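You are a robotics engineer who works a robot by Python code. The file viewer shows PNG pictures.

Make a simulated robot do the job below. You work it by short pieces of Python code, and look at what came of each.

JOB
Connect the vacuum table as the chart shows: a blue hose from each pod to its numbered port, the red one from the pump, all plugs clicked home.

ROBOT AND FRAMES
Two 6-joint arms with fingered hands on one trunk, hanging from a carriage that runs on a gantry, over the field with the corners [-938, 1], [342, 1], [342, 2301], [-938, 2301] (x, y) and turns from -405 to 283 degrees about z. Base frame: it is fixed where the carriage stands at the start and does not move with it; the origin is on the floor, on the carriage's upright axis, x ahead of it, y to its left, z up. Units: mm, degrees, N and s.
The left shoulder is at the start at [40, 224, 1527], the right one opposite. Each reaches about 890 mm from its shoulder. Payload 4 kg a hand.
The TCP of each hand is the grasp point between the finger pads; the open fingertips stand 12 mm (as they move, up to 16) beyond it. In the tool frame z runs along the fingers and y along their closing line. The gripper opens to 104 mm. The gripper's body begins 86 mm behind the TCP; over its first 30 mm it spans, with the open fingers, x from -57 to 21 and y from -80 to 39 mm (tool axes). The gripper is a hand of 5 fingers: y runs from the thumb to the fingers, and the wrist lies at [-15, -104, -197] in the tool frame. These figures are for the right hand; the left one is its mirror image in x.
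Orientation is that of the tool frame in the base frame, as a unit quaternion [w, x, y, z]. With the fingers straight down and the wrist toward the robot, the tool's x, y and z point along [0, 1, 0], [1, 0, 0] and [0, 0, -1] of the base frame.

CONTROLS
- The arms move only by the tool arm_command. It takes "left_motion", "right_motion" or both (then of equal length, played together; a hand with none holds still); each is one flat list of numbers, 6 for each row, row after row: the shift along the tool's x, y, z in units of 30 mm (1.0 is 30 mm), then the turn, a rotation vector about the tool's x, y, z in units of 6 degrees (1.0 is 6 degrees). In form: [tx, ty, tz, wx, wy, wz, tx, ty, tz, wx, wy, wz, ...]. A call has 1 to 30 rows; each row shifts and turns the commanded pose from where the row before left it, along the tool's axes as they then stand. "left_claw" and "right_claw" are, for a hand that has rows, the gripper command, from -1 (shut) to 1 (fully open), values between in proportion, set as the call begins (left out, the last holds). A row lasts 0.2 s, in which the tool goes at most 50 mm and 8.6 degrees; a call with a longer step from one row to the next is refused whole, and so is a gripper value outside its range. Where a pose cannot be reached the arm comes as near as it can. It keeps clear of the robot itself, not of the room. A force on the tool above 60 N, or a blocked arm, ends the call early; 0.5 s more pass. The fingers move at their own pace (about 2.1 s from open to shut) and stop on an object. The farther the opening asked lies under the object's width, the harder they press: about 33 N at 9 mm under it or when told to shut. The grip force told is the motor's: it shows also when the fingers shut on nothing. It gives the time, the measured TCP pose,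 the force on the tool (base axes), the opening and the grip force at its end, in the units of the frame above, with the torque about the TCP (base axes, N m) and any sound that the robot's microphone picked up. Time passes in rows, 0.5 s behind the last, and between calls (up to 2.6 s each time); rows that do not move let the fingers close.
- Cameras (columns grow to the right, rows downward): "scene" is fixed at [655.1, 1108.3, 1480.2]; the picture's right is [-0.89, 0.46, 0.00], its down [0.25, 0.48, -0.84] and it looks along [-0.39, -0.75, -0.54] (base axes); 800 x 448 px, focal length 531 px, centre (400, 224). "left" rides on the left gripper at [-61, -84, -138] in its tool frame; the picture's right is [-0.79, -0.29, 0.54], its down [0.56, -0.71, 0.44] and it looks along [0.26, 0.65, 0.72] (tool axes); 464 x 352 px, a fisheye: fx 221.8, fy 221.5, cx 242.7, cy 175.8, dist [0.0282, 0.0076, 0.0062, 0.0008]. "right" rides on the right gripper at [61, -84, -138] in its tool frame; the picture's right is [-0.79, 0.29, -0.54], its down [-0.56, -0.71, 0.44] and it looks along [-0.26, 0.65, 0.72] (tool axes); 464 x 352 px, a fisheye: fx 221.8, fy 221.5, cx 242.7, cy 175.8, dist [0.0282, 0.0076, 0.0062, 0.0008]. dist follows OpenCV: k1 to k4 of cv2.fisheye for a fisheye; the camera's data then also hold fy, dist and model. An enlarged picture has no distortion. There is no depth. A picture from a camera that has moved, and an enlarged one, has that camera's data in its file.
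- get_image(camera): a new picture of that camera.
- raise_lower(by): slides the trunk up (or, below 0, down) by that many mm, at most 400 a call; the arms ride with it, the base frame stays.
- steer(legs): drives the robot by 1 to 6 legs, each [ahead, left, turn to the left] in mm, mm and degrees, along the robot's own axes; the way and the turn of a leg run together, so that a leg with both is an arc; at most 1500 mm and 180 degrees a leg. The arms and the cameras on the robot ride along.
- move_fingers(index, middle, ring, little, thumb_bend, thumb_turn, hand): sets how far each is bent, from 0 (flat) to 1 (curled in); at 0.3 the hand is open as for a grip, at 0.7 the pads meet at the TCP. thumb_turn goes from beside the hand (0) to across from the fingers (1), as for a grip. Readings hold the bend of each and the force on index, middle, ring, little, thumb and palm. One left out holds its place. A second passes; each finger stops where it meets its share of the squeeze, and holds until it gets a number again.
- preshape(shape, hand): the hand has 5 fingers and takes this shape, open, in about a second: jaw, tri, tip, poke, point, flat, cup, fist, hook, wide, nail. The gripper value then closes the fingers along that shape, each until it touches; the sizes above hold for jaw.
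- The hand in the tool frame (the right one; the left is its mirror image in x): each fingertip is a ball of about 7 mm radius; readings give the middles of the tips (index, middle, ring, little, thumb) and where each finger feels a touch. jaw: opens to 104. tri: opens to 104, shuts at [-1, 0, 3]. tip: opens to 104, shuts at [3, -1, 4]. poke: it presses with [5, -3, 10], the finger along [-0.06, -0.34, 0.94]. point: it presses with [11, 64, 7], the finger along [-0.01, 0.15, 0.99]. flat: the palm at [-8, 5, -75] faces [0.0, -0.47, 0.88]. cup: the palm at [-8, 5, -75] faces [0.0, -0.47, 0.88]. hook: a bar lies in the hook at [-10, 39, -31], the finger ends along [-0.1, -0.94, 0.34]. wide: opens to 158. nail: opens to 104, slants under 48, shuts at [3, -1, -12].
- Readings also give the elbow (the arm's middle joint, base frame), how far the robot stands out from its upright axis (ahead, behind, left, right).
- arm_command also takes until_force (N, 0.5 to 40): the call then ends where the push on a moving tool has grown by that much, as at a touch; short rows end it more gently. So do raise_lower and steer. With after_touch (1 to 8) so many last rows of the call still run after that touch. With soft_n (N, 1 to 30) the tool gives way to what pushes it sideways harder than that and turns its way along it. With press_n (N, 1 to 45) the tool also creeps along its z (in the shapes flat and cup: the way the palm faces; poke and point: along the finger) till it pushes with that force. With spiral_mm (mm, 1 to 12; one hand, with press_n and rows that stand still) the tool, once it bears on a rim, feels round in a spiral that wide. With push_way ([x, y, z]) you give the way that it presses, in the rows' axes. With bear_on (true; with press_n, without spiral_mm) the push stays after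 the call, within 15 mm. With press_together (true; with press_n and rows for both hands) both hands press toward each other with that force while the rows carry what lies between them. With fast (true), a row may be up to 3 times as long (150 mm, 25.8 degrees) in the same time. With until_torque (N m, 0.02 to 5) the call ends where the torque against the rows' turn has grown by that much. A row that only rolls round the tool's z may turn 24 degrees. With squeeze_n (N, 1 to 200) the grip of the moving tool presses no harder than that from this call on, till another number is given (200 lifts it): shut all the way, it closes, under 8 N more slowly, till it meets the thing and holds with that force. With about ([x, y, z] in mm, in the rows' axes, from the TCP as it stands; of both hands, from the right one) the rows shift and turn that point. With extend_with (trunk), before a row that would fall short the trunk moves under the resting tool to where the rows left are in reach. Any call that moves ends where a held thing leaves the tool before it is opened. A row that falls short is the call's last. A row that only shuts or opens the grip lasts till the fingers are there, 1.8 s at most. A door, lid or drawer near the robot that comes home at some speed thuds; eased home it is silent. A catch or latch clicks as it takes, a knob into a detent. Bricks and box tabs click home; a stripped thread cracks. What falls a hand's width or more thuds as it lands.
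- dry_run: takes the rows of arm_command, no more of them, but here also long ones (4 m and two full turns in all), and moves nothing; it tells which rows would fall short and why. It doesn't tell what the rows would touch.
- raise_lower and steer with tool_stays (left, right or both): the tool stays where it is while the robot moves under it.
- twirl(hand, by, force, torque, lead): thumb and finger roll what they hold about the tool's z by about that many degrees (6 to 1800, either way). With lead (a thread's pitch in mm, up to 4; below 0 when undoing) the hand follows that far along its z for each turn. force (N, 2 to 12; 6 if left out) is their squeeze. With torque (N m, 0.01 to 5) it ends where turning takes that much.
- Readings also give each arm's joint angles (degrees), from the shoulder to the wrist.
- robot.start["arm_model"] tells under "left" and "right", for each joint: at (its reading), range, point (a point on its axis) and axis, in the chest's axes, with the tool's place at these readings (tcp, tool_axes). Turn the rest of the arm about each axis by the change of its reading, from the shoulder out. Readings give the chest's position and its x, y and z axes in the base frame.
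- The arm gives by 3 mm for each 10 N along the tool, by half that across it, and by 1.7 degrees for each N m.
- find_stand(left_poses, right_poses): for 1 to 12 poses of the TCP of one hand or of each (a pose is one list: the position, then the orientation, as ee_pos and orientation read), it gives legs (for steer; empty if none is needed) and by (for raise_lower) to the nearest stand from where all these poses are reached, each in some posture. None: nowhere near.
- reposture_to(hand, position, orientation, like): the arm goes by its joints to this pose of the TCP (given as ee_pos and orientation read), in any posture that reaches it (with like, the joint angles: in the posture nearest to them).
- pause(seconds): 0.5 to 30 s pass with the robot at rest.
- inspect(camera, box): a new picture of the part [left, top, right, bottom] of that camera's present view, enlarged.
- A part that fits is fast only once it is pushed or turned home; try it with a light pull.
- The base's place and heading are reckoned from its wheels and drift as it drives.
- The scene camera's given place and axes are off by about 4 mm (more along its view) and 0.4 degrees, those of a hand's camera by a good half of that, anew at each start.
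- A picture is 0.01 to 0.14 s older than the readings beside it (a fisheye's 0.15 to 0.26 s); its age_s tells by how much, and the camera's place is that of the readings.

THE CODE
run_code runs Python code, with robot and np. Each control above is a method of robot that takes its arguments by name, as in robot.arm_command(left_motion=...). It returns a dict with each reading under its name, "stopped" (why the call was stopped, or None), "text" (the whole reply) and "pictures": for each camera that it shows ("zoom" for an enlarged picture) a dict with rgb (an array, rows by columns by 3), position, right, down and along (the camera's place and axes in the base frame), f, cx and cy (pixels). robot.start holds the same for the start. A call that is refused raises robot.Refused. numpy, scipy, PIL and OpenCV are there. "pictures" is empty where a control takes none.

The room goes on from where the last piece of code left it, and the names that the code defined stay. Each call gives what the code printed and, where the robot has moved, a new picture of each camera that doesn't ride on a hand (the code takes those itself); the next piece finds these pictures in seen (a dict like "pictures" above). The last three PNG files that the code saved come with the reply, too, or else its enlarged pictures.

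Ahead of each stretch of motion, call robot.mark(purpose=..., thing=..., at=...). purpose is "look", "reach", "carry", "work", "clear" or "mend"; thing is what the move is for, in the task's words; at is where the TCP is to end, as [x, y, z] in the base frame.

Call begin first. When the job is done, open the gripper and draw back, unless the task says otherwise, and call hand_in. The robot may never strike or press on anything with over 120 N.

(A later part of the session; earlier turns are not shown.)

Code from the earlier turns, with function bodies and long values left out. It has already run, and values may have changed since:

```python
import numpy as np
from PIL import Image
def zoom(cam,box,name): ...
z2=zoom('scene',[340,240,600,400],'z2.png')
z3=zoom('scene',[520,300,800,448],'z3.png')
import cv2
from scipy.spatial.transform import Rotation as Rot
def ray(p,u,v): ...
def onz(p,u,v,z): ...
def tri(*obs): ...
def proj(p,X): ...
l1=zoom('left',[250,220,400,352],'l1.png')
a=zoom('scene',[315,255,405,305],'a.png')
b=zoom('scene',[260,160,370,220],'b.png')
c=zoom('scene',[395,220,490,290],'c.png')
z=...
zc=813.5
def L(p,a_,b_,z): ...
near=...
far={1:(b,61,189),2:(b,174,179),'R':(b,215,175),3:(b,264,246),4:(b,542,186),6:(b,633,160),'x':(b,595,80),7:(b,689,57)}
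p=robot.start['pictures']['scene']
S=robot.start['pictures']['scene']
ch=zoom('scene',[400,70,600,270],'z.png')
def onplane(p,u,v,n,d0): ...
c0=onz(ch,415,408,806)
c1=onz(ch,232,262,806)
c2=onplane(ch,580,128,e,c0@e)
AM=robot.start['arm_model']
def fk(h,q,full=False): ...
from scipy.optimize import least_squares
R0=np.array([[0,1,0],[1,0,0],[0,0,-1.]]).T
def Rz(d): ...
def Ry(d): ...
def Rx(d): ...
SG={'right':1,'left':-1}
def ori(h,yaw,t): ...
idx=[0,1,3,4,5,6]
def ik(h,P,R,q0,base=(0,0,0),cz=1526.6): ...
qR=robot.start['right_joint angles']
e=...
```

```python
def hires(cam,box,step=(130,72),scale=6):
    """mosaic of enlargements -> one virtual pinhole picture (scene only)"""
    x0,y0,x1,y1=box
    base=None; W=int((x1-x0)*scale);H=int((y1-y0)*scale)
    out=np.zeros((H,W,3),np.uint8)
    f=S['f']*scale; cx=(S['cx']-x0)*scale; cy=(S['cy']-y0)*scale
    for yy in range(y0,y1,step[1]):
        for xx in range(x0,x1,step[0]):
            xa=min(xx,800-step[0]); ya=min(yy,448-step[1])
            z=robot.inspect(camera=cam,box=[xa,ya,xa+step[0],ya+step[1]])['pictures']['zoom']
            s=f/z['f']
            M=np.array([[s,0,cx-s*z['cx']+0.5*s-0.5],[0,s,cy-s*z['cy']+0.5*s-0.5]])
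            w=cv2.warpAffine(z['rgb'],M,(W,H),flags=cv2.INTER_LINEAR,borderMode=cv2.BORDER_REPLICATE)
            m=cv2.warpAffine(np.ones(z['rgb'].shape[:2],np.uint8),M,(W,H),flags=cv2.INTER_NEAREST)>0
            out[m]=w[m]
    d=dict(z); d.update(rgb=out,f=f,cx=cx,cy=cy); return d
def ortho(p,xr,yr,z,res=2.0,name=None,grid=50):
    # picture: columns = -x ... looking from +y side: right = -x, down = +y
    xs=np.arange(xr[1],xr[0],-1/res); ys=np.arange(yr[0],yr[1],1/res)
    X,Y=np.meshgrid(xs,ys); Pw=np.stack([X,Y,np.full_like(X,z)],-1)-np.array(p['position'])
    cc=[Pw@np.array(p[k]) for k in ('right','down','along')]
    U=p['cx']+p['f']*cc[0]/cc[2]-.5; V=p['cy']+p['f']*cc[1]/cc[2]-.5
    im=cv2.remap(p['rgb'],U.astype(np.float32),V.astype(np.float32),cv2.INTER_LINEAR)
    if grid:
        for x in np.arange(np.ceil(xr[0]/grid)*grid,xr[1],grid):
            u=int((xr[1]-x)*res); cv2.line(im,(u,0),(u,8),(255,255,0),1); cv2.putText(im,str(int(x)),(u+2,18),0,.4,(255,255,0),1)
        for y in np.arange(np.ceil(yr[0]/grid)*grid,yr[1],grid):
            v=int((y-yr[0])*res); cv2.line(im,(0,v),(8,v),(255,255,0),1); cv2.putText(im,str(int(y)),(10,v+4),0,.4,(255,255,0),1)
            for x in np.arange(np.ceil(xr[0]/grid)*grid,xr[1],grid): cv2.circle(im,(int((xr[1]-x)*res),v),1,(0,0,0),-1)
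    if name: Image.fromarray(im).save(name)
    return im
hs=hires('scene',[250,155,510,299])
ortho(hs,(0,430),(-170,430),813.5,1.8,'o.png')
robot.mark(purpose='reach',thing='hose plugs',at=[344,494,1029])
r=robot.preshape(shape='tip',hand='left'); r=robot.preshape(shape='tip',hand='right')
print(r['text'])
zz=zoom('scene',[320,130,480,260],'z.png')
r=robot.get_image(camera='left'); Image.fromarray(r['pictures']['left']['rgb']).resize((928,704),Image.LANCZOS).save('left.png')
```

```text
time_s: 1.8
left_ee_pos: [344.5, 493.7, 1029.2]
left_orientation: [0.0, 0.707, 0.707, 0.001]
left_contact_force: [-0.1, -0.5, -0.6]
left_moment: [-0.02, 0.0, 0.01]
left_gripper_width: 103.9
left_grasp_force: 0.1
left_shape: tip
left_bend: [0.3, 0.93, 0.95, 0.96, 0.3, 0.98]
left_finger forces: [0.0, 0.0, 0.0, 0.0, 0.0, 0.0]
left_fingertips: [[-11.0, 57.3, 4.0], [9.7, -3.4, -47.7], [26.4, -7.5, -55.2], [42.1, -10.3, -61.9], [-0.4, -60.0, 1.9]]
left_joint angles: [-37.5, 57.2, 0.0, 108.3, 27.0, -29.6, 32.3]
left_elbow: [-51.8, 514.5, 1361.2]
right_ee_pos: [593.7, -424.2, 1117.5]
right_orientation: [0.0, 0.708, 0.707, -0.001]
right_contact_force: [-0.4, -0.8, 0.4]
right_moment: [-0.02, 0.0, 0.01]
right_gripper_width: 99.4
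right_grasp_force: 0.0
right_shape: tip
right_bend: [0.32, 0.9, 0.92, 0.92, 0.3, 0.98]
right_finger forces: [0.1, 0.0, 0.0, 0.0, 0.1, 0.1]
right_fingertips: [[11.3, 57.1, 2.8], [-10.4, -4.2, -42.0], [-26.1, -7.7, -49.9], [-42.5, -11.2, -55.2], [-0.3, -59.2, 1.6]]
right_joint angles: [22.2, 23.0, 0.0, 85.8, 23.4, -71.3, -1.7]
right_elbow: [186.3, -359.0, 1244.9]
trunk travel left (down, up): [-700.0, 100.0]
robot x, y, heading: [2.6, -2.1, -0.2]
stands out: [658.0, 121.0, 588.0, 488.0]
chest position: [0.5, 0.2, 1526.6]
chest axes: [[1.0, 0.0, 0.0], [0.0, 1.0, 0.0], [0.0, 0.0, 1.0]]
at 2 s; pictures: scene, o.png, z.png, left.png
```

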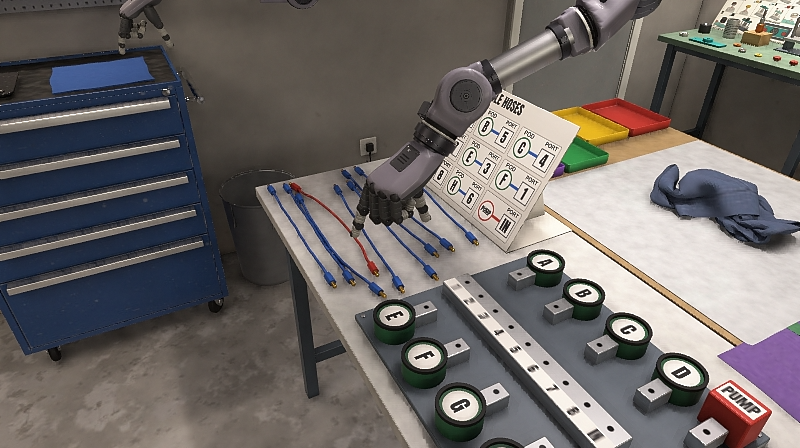

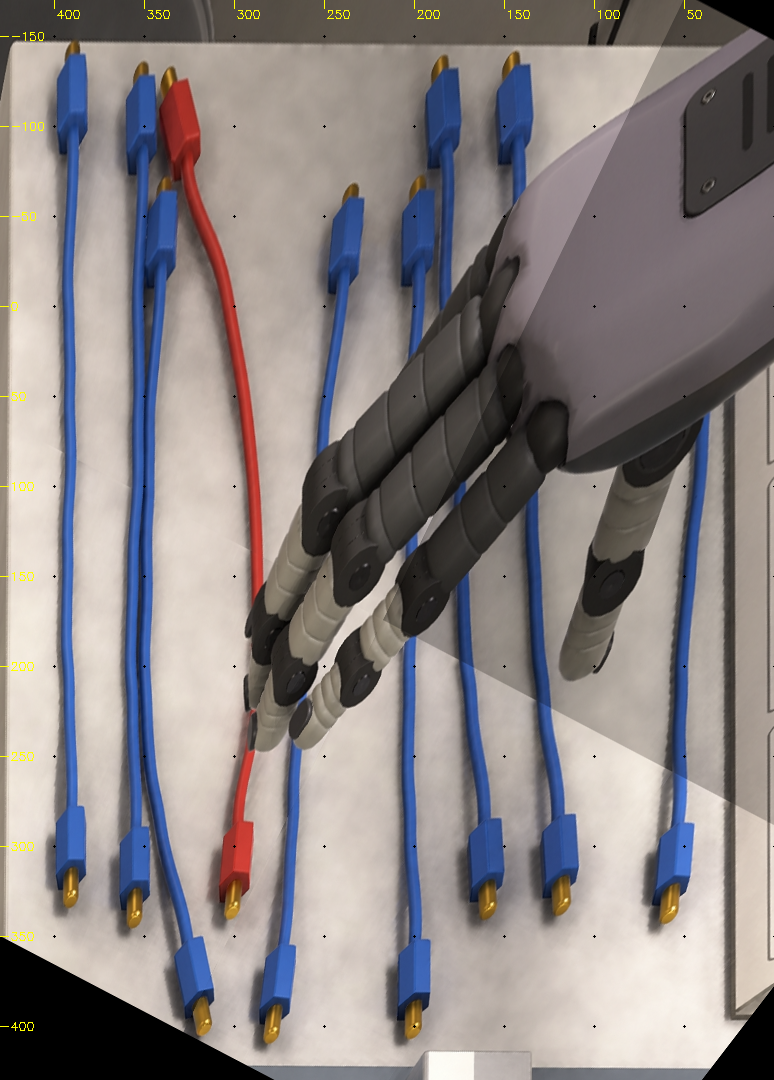

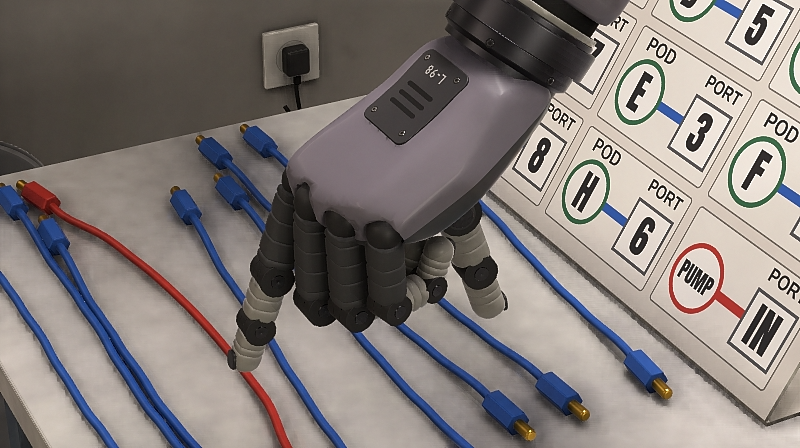

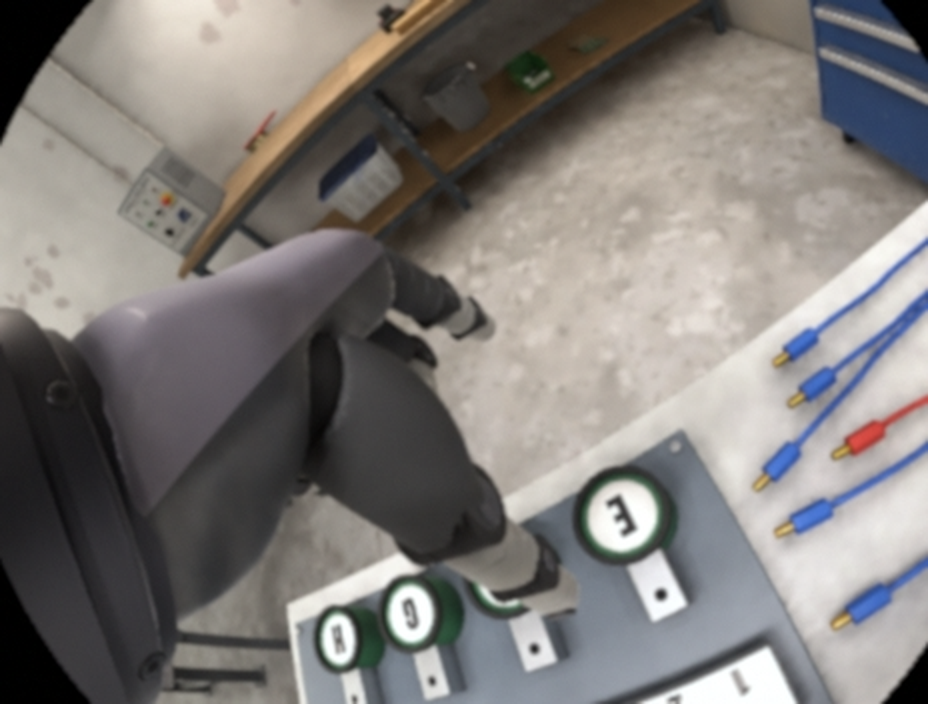

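```python
import time
from scipy.spatial.transform import Slerp, RotationSpline
from scipy.interpolate import CubicSpline, PchipInterpolator
ST={}
def upd(r):
    for k,v in r.items():
        if k not in('pictures','text'): ST[k]=v
    return r
upd(robot.pause(seconds=0.5)) if False else None
upd(robot.start)
def q2R(q): return Rot.from_quat([q[1],q[2],q[3],q[0]]).as_matrix()
def R2q(R): x=Rot.from_matrix(R).as_quat(); return [float(x[3]),float(x[0]),float(x[1]),float(x[2])]
def pose(h): return np.array(ST[h+'_ee_pos'],float),q2R(ST[h+'_orientation'])
def base(): return tuple(ST['robot x, y, heading'])
def dense(p0,Rr0,wps,N=400):
    P=[np.array(p0,float)]+[np.array(w[0],float) for w in wps]; Rs=[Rr0]+[w[1] for w in wps]
    d=[max(np.linalg.norm(P[i+1]-P[i])/45,np.degrees(Rot.from_matrix(Rs[i].T@Rs[i+1]).magnitude())/7.8,1e-3) for i in range(len(wps))]
    d=np.array(d)**0.75; t=np.r_[0,np.cumsum(d)]; tt=np.linspace(0,t[-1],N)
    if len(wps)==1:
        Pp=P[0]+np.outer(tt/t[-1],P[1]-P[0]); Rr=Slerp(t,Rot.from_matrix(Rs))(tt)
    else:
        Pp=PchipInterpolator(t,np.array(P))(tt)
        Q=Rot.from_matrix(Rs).as_quat()
        for i in range(1,len(Q)):
            if Q[i]@Q[i-1]<0: Q[i]*=-1
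        Rr=Rot.from_quat(PchipInterpolator(t,Q)(tt))
    return Pp,Rr
def arclen(Pp,Rr,v,w):
    ds=np.maximum(np.linalg.norm(np.diff(Pp,axis=0),axis=1)/v,np.degrees((Rr[:-1].inv()*Rr[1:]).magnitude())/w)+1e-9
    return np.r_[0,np.cumsum(ds)]
def ease(n):
    if n<=2: return np.linspace(0,1,n+1)
    w=np.ones(n); w[0]=w[-1]=0.5
    if n>=6: w[-1]=0.35; w[-2]=0.75; w[0]=.4; w[1]=.8
    return np.r_[0,np.cumsum(w)]/w.sum()
def plan(W,v=42,w=7.8,nmin=1,starts=None):
    D={};n=nmin
    for h,wps in W.items():
        p0,r0=starts[h] if starts and h in starts else pose(h)
        Pp,Rr=dense(p0,r0,wps); s=arclen(Pp,Rr,v,w); D[h]=(Pp,Rr,s)
        while np.diff(ease(n)).max()*s[-1]>1.0: n+=1
    out={}
    for h,(Pp,Rr,s) in D.items():
        ss=np.clip(ease(n)*s[-1],0,s[-1])
        out[h]=(np.stack([np.interp(ss,s,Pp[:,k]) for k in range(3)],1),Slerp(s,Rr)(ss).as_matrix())
    return out
def rows(P,R):
    o=[]
    for i in range(len(P)-1):
        o+=list(R[i].T@(P[i+1]-P[i])/30)+list(np.degrees(Rot.from_matrix(R[i].T@R[i+1]).as_rotvec())/6)
    return [float(x) for x in o]
def brief(r,hs=('left','right')):
    if r.get('stopped'): print('STOPPED:',r['stopped'])
    for ln in r['text'].split('\n'):
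        k=ln.split(':')[0]
        if k not in r or 'sound' in k: print('  >',ln)
    for h in hs:
        print(h,'pos',r[h+'_ee_pos'],'F',r[h+'_contact_force'],'M',r[h+'_moment'],'w',r[h+'_gripper_width'],'g',r[h+'_grasp_force'])
def go(W,claw={},v=42,w=7.8,nmin=1,hold=0,dry=False,quiet=False,**kw):
    pl=plan(W,v,w,nmin); args={}
    for h,(P,R) in pl.items():
        args[h+'_motion']=rows(P,R)+[0.]*6*hold
    n=len(args[h+'_motion'])//6
    if dry:
        print(n,'rows:',robot.dry_run(**args)['text']); return
    for h in claw: args[h+'_claw']=claw[h]
    r=upd(robot.arm_command(**args,**kw))
    if not quiet or r.get('stopped'): print(n,'rows, t',r['time_s']); brief(r,list(W))
    return r
def claw_of(wd): return float(np.clip(wd/104*2-1,-1,1))
# rough body of an arm as spheres
def spheres(h,q,b,cz):
    pos,Rt,pts,axs=fk(h,q,True); out=[]
    a5=-axs[4]; e5=pts[4]+a5*210
    def seg(A,B,r,n,tag): 
        for s in np.linspace(0,1,n): out.append((A+(B-A)*s,r,tag))
    seg(pts[1],pts[3],52,6,'upper'); seg(pts[3],pts[4],52,3,'elbow'); seg(pts[4],e5,38,6,'fore'); seg(e5,pts[5],52,3,'wrist')
    T=lambda x,y,z: pos+Rt@np.array([SG[h]*x,y,z])
    seg(pts[5],T(-15,-55,-132),45,3,'cuff'); seg(T(-15,-55,-132),T(-15,0,-85),40,3,'palm')
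    out.append((T(61,-84,-138),25,'cam')); seg(T(5,-60,-70),T(0,-25,0),11,4,'thumb'); seg(T(11,25,-75),T(11,45,-30),11,3,'index')
    seg(T(-10,28,-28),T(-48,22,-42),11,3,'knuck')
    Rb=Rz(b[2]); t=np.array([b[0],b[1],cz])
    return [(Rb@c+t,r,tag) for c,r,tag in out]
CH0=np.array([15,0,806.]); CHu=np.array([-157,0,258.]); CHl=np.linalg.norm(CHu); CHu/=CHl
def dchart(c):
    s=np.clip((c-CH0)@CHu,0,CHl); y=np.clip(c[1],20,385); return np.linalg.norm(c-(CH0+CHu*s+np.array([0,y,0])))
def check(pl,b=None,cz=None,q0=None,every=1,verbose=True):
    b=base() if b is None else b; cz=ST['chest position'][2] if cz is None else cz
    sp={};res={}
    for h,(P,R) in pl.items():
        q=(q0 or {}).get(h,ST[h+'_joint angles']); sp[h]=[];emax=0;qs=[]
        for i in range(len(P)):
            q,e,_=ik(h,P[i],R[i],q,b,cz); emax=max(emax,e); sp[h].append(spheres(h,q,b,cz)); qs.append(q)
        dc=min((round(dchart(c)-r),tag,i) for i,s in enumerate(sp[h]) for c,r,tag in s)
        qs=np.array(qs); res[h]=q
        if verbose: print(h,'ikerr',round(emax,1),'chart',dc,'qend',q.round(),'maxdq',np.abs(np.diff(qs,axis=0)).max().round() if len(qs)>1 else 0,'j2min',qs[:,1].min().round(),'j6',qs[:,5].min().round(),qs[:,5].max().round())
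    if len(sp)==2 and verbose:
        print('arms',min((round(np.linalg.norm(c-c2)-r-r2),t,t2,i) for i in range(len(sp['left'])) for c,r,t in sp['left'][i] for c2,r2,t2 in sp['right'][i]))
    return res
def one(P,R): return (np.array([P],float),np.array([R]))
for x in (390,298,200,160,119,57):
    for dx in (150,250,330):
        print(x,dx,end=' '); check({'left':one([x,300,813],ori('left',0,-50))},b=(x-dx,60,0))
W={'left':[([298,300,860],ori('left',0,-50))],'right':[([330,-200,900],ori('right',0,-50))]}
check(plan(W)); go(W,dry=True)
```

```text
390 150 left ikerr 0.0 chart (199, 'wrist', 0) qend [ -30.  -10.    0.   54. -125.  -50.   88.] maxdq 0 j2min -10.0 j6 -50.0 -50.0
390 250 left ikerr 0.0 chart (196, 'elbow', 0) qend [ -18.  -11.    0.   49. -118.  -48.   79.] maxdq 0 j2min -11.0 j6 -48.0 -48.0
390 330 left ikerr 0.0 chart (186, 'elbow', 0) qend [  -6.  -10.    0.   40. -113.  -48.   76.] maxdq 0 j2min -10.0 j6 -48.0 -48.0
298 150 left ikerr 0.0 chart (120, 'wrist', 0) qend [ -30.  -10.    0.   54. -125.  -50.   88.] maxdq 0 j2min -10.0 j6 -50.0 -50.0
298 250 left ikerr 0.0 chart (117, 'elbow', 0) qend [ -18.  -11.    0.   49. -118.  -48.   79.] maxdq 0 j2min -11.0 j6 -48.0 -48.0
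298 330 left ikerr 0.0 chart (107, 'elbow', 0) qend [  -6.  -10.    0.   40. -113.  -48.   76.] maxdq 0 j2min -10.0 j6 -48.0 -48.0
200 150 left ikerr 0.0 chart (36, 'wrist', 0) qend [ -30.  -10.    0.   54. -125.  -50.   88.] maxdq 0 j2min -10.0 j6 -50.0 -50.0
200 250 left ikerr 0.0 chart (33, 'elbow', 0) qend [ -18.  -11.    0.   49. -118.  -48.   79.] maxdq 0 j2min -11.0 j6 -48.0 -48.0
200 330 left ikerr 0.0 chart (24, 'elbow', 0) qend [  -6.  -10.    0.   40. -113.  -48.   76.] maxdq 0 j2min -10.0 j6 -48.0 -48.0
160 150 left ikerr 0.0 chart (2, 'wrist', 0) qend [ -30.  -10.    0.   54. -125.  -50.   88.] maxdq 0 j2min -10.0 j6 -50.0 -50.0
160 250 left ikerr 0.0 chart (-1, 'wrist', 0) qend [ -18.  -11.    0.   49. -118.  -48.   79.] maxdq 0 j2min -11.0 j6 -48.0 -48.0
160 330 left ikerr 0.0 chart (-10, 'elbow', 0) qend [  -6.  -10.    0.   40. -113.  -48.   76.] maxdq 0 j2min -10.0 j6 -48.0 -48.0
119 150 left ikerr 0.0 chart (-33, 'wrist', 0) qend [ -30.  -10.    0.   54. -125.  -50.   88.] maxdq 0 j2min -10.0 j6 -50.0 -50.0
119 250 left ikerr 0.0 chart (-36, 'wrist', 0) qend [ -18.  -11.    0.   49. -118.  -48.   79.] maxdq 0 j2min -11.0 j6 -48.0 -48.0
119 330 left ikerr 0.0 chart (-37, 'wrist', 0) qend [  -6.  -10.    0.   40. -113.  -48.   76.] maxdq 0 j2min -10.0 j6 -48.0 -48.0
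57 150 left ikerr 0.0 chart (-46, 'wrist', 0) qend [ -30.  -10.    0.   54. -125.  -50.   88.] maxdq 0 j2min -10.0 j6 -50.0 -50.0
57 250 left ikerr 0.0 chart (-45, 'wrist', 0) qend [ -18.  -11.    0.   49. -118.  -48.   79.] maxdq 0 j2min -11.0 j6 -48.0 -48.0
57 330 left ikerr 0.0 chart (-44, 'wrist', 0) qend [  -6.  -10.    0.   40. -113.  -48.   76.] maxdq 0 j2min -10.0 j6 -48.0 -48.0
left ikerr 0.0 chart (90, 'elbow', 9) qend [ -20.   -6.    0.   65. -102.  -41.   62.] maxdq 17.0 j2min -6.0 j6 -44.0 -28.0
right ikerr 0.0 chart (144, 'wrist', 8) qend [ -18.  -20.    0.   67. -108.  -45.   54.] maxdq 17.0 j2min -20.0 j6 -72.0 -39.0
arms (119, 'wrist', 'wrist', 12)
12 rows: right hand would fall short: row 8, 9, 10, 11, 12 (row 8: the arm would meet the robot's body; short by 38.0 mm and 5.0 degrees; no clear posture reaches the last pose from here; it does with the tool turned by [21.0, -14.0, 16.0] degrees about the base axes; with extend_with the robot looks for a place from which the rows are in reach)
left fingertips at the last pose, as now bent (base frame): [[357.0, 295.0, 849.0], [295.0, 270.0, 898.0], [292.0, 275.0, 915.0], [289.0, 280.0, 932.0], [239.0, 302.0, 858.0]]
right fingertips at the last pose, as now bent (base frame): [[386.0, -196.0, 889.0], [325.0, -175.0, 934.0], [321.0, -179.0, 952.0], [317.0, -185.0, 967.0], [270.0, -202.0, 898.0]]
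at 2 s; pictures: scene
```

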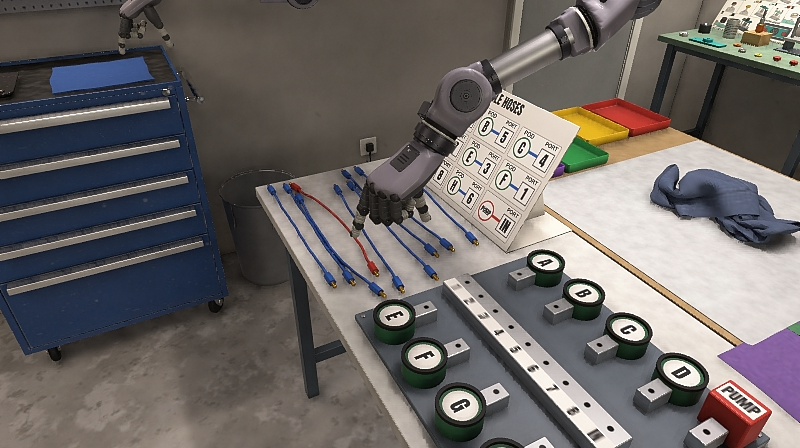

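```python
import re
def dr(W):
    pl=plan(W,v=60,w=12); args={h+'_motion':rows(P,R) for h,(P,R) in pl.items()}
    t=robot.dry_run(**args)['text']; n=len(list(args.values())[0])//6
    return n,[l for l in t.split('\n') if 'fingertips' not in l]
def okk(h,P,R):
    n,t=dr({h:[(P,R)]}); t=' '.join(t)
    if 'fall short' not in t: return 'ok'
    m=re.search(r'row ([\d, ]+) \(',t); rr=[int(x) for x in m.group(1).split(',')] if m else []
    return ('body' if 'body' in t else 'X')+('' if n in rr else '~')
print(dr({'left':[([298,300,860],ori('left',0,-50))]}))
for z in (813,880):
  print('z',z)
  for dx in (150,230,310,390):
    print(dx,[(dy,okk('right',[dx,-dy,z],ori('right',0,-50)),round(ik('right',[dx,-dy,z],ori('right',0,-50),[-18,-11,0,49,-118,-48,79])[0][1])) for dy in (180,200,220,240,260,280)])
```

```text
(7, ['every row is in reach'])
z 813
150 [(180, 'body', -16), (200, 'body', -14), (220, 'body', -12), (240, 'ok', -10), (260, 'ok', -8), (280, 'ok', -6)]
230 [(180, 'body', -16), (200, 'body', -14), (220, 'body', -12), (240, 'ok', -10), (260, 'ok', -9), (280, 'ok', -6)]
310 [(180, 'body', -15), (200, 'body', -14), (220, 'body', -12), (240, 'ok', -10), (260, 'ok', -8), (280, 'ok', -7)]
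390 [(180, 'body', -14), (200, 'body', -13), (220, 'ok', -11), (240, 'ok', -10), (260, 'ok', -8), (280, 'ok', -6)]
z 880
150 [(180, 'body', -20), (200, 'body', -18), (220, 'body', -16), (240, 'body', -14), (260, 'body', -11), (280, 'ok', -9)]
230 [(180, 'body', -21), (200, 'body', -19), (220, 'body', -16), (240, 'body', -14), (260, 'body', -12), (280, 'ok', -10)]
310 [(180, 'body', -20), (200, 'body', -18), (220, 'body', -16), (240, 'body', -14), (260, 'body', -12), (280, 'ok', -10)]
390 [(180, 'body', -19), (200, 'body', -17), (220, 'body', -15), (240, 'body', -13), (260, 'ok', -11), (280, 'ok', -9)]
at 2 s; pictures: scene
```

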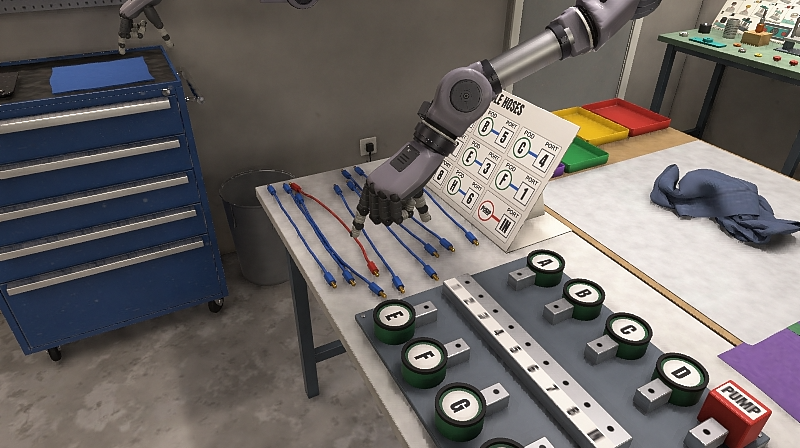

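```python
W={'left':[([298,305,900],ori('left',0,-42)),([298,300,853],ori('left',-6,-50))],'right':[([310,-295,900],ori('right',0,-45))]}
check(plan(W)); print(dr(W))
robot.mark(purpose='reach',thing='red hose, near plug',at=[298,300,813])
r=go(W,claw={'left':claw_of(36),'right':claw_of(36)},hold=1)
print(r['text'])
def pic(c,name=None,s=2):
    p=robot.get_image(camera=c)['pictures'][c]
    if name: Image.fromarray(p['rgb']).resize((p['rgb'].shape[1]*s,p['rgb'].shape[0]*s),Image.LANCZOS).save(name)
    return p
def zat(cam,X,half,name=None,p=None):
    p=p or pic(cam); u,v=proj(p,X); H,Wd=p['rgb'].shape[:2]
    hw=half*(800/448 if cam=='scene' else 1)
    u=np.clip(u,hw,Wd-hw); v=np.clip(v,half,H-half)
    z=robot.inspect(camera=cam,box=[int(round(u-hw)),int(round(v-half)),int(round(u+hw)),int(round(v+half))])['pictures']['zoom']
    if name: Image.fromarray(z['rgb']).save(name)
    return z
pl_=pic('left','left.png')
za=zat('scene',[298,300,835],40,'a.png')
zb=zat('left',[298,300,825],50,'b.png')
```

```text
left ikerr 0.0 chart (83, 'elbow', 10) qend [ -21.   -4.    0.   64. -107.  -36.   66.] maxdq 20.0 j2min -8.0 j6 -50.0 -28.0
right ikerr 0.0 chart (183, 'elbow', 11) qend [-23.  -9.   0.  78. -88. -37.  46.] maxdq 17.0 j2min -9.0 j6 -72.0 -36.0
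arms (238, 'wrist', 'wrist', 11)
(9, ['every row is in reach'])
12 rows, t 4.5
left pos [298.5, 299.9, 852.4] F [1.0, 0.6, -0.2] M [0.0, 0.04, -0.01] w 34.7 g 0.0
right pos [308.8, -294.1, 898.0] F [0.2, -0.2, 0.0] M [-0.01, 0.0, 0.0] w 34.4 g 0.1
time_s: 4.5
left_ee_pos: [298.5, 299.9, 852.4]
left_orientation: [-0.283, 0.674, 0.606, 0.314]
left_contact_force: [1.0, 0.6, -0.2]
left_moment: [0.0, 0.04, -0.01]
left_gripper_width: 34.7
left_grasp_force: 0.0
left_shape: tip
left_bend: [0.57, 0.93, 0.95, 0.96, 0.57, 1.0]
left_finger forces: [0.0, 0.0, 0.1, 0.0, 0.1, 0.0]
left_fingertips: [[-8.3, 24.8, 4.2], [9.7, -3.4, -47.7], [26.4, -7.5, -55.2], [42.1, -10.3, -61.9], [0.0, -26.3, 3.3]]
left_joint angles: [-20.6, -4.3, 0.0, 63.4, -107.3, -36.1, 65.8]
left_elbow: [-54.4, 198.7, 1192.8]
right_ee_pos: [308.8, -294.1, 898.0]
right_orientation: [0.271, 0.654, 0.654, -0.268]
right_contact_force: [0.2, -0.2, 0.0]
right_moment: [-0.01, 0.0, 0.0]
right_gripper_width: 34.4
right_grasp_force: 0.1
right_shape: tip
right_bend: [0.57, 0.93, 0.95, 0.96, 0.56, 1.0]
right_finger forces: [0.1, 0.0, 0.0, 0.0, 0.1, 0.1]
right_fingertips: [[7.3, 23.3, 3.9], [-9.9, -3.6, -46.9], [-26.3, -6.4, -54.3], [-41.3, -9.6, -61.0], [0.1, -25.5, 2.6]]
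right_joint angles: [-23.2, -8.7, 0.0, 77.4, -88.3, -36.8, 46.7]
right_elbow: [-66.5, -169.7, 1202.4]
left joints allow a turn about the tool's z of: [10.0, -60.0]
right joints allow a turn about the tool's z of: [50.0, -10.0]
trunk travel left (down, up): [-700.0, 100.0]
robot x, y, heading: [2.6, -2.2, -0.2]
stands out: [358.0, 136.0, 318.0, 312.0]
chest position: [0.5, 0.1, 1526.6]
chest axes: [[1.0, 0.0, 0.0], [0.0, 1.0, -0.0001], [0.0, 0.0001, 1.0]]
at 5 s; pictures: scene, left.png, a.png, b.png
```

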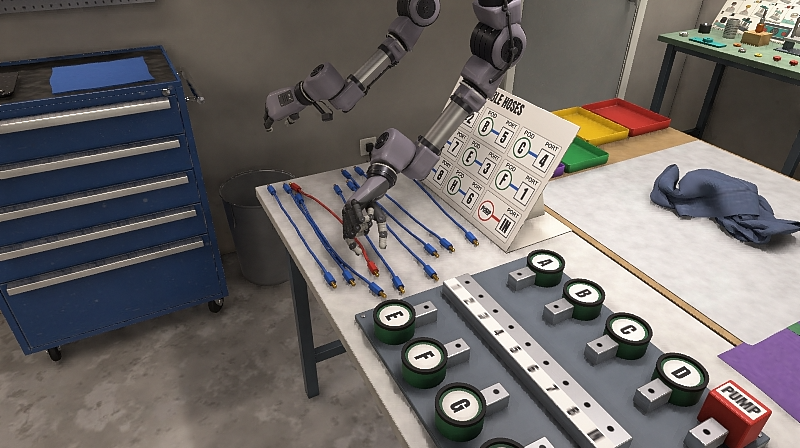

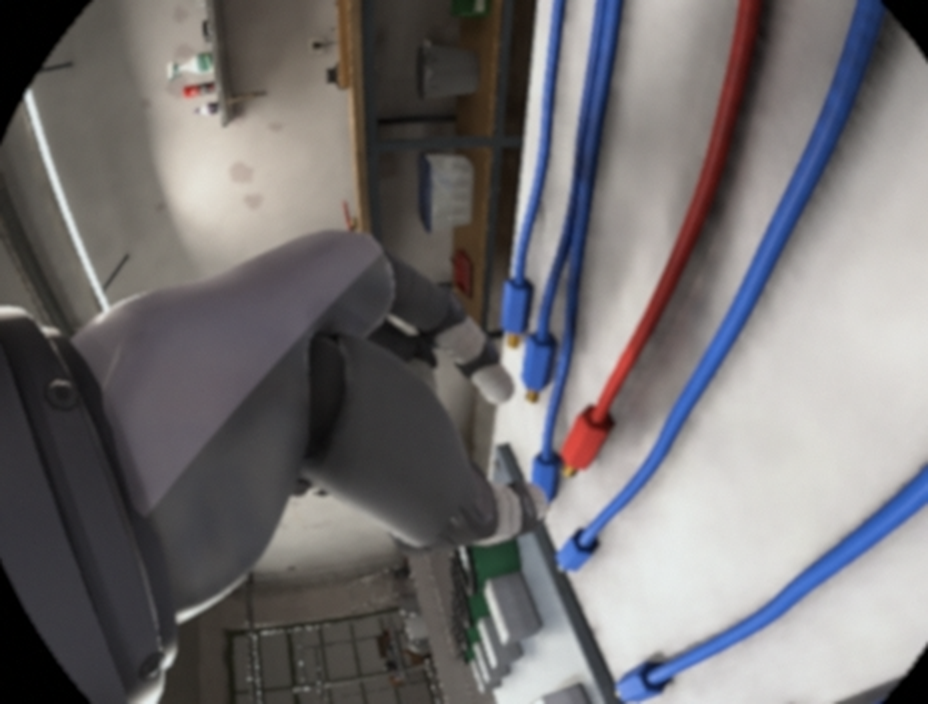

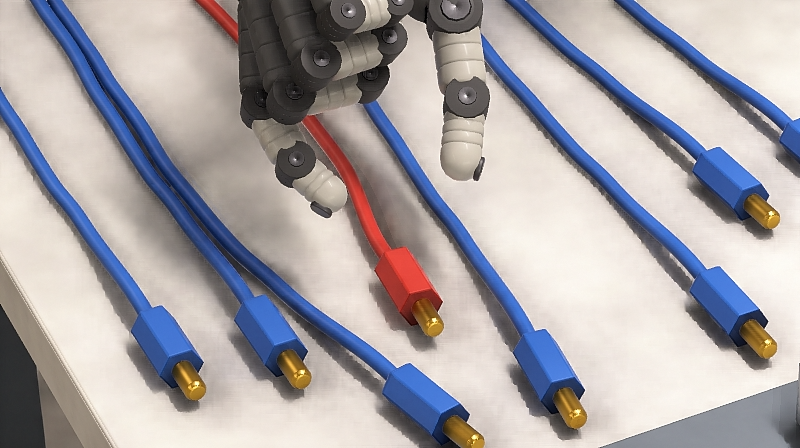

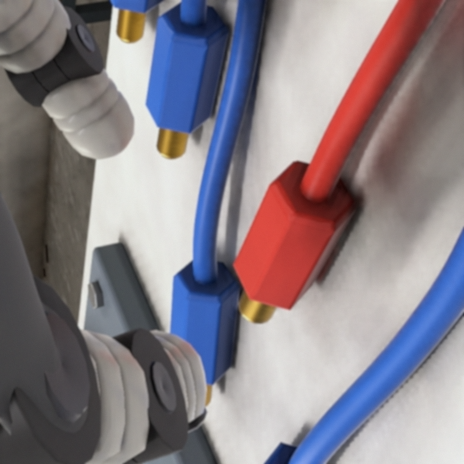

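```python
def tips(h):
    p,R=pose(h); T=np.array(ST[h+'_fingertips']); return p+T@R.T
def mark(z,pts,name=None,rad=None,col=(0,255,0),s=1):
    im=cv2.resize(z['rgb'],None,fx=s,fy=s,interpolation=cv2.INTER_CUBIC) if s!=1 else z['rgb'].copy()
    for X in pts:
        u,v=proj(z,X)*s-0.5
        if not np.isfinite(u+v) or abs(u)>1e4 or abs(v)>1e4: continue
        cv2.circle(im,(int(u*16),int(v*16)),16,col,-1,cv2.LINE_AA,4)
        if rad: 
            d=(np.array(X)-z['position'])@z['along']; cv2.circle(im,(int(u*16),int(v*16)),int(16*s*rad*z['f']/d),col,1,cv2.LINE_AA,4)
    if name: Image.fromarray(im).save(name)
    return im
T=tips('left'); print(T[[0,4]])
za=zat('scene',[298,305,838],26)
mark(za,T[[0,4]],'a.png',7); mark(zb,T[[0,4]],'b.png',7,s=2)
zoom('scene',[400,70,600,260],'z.png')
```

```text
[[322.9 295.2 843.3]
 [272.6 305.2 850.3]]
at 5 s; pictures: a.png, b.png, z.png
```

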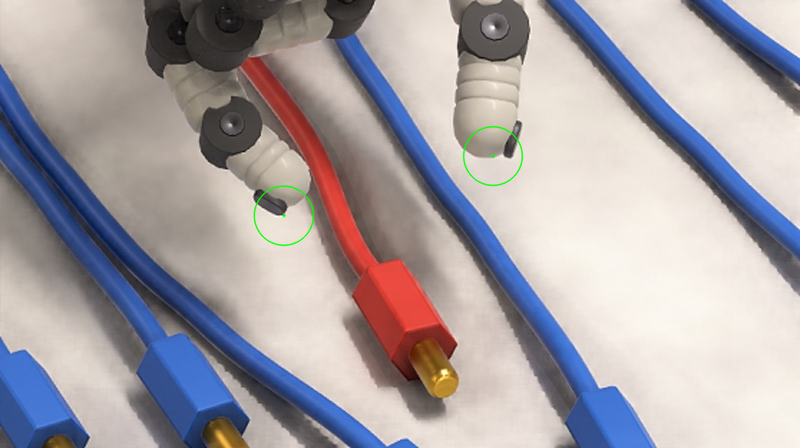

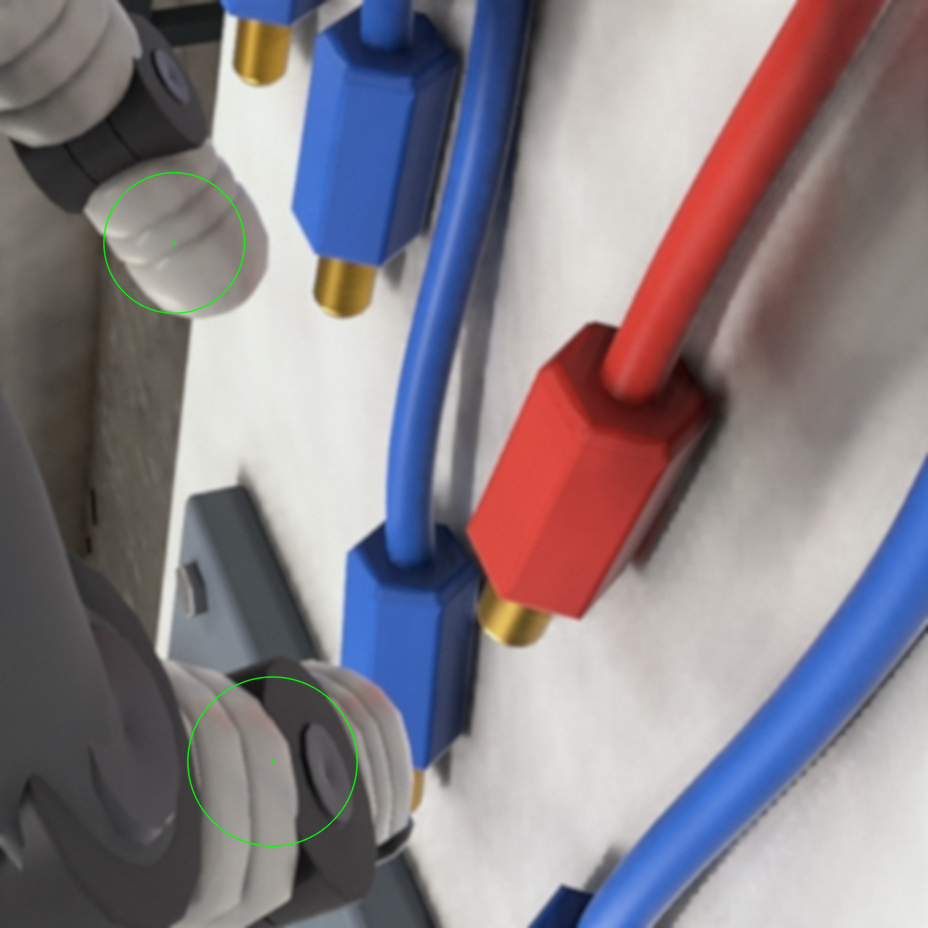

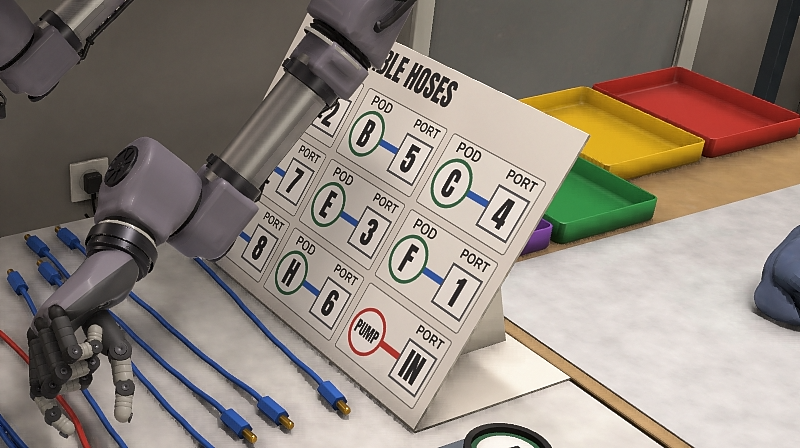

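```python
def save2(z,name,s=2):
    Image.fromarray(cv2.resize(z['rgb'],None,fx=s,fy=s,interpolation=cv2.INTER_CUBIC)).save(name)
def zbox(cam,box):
    z=robot.inspect(camera=cam,box=[int(x) for x in box])['pictures']['zoom']; z['cam']=cam
    if cam!='scene': z['hand']=pose(cam)
    return z
m1=zbox('left',[235,130,315,210]); save2(m1,'a.png')
m2=zbox('left',[235,215,315,295]); save2(m2,'b.png')
pr=pic('right','right.png')
```

```text
at 5 s; pictures: a.png, b.png, right.png
```

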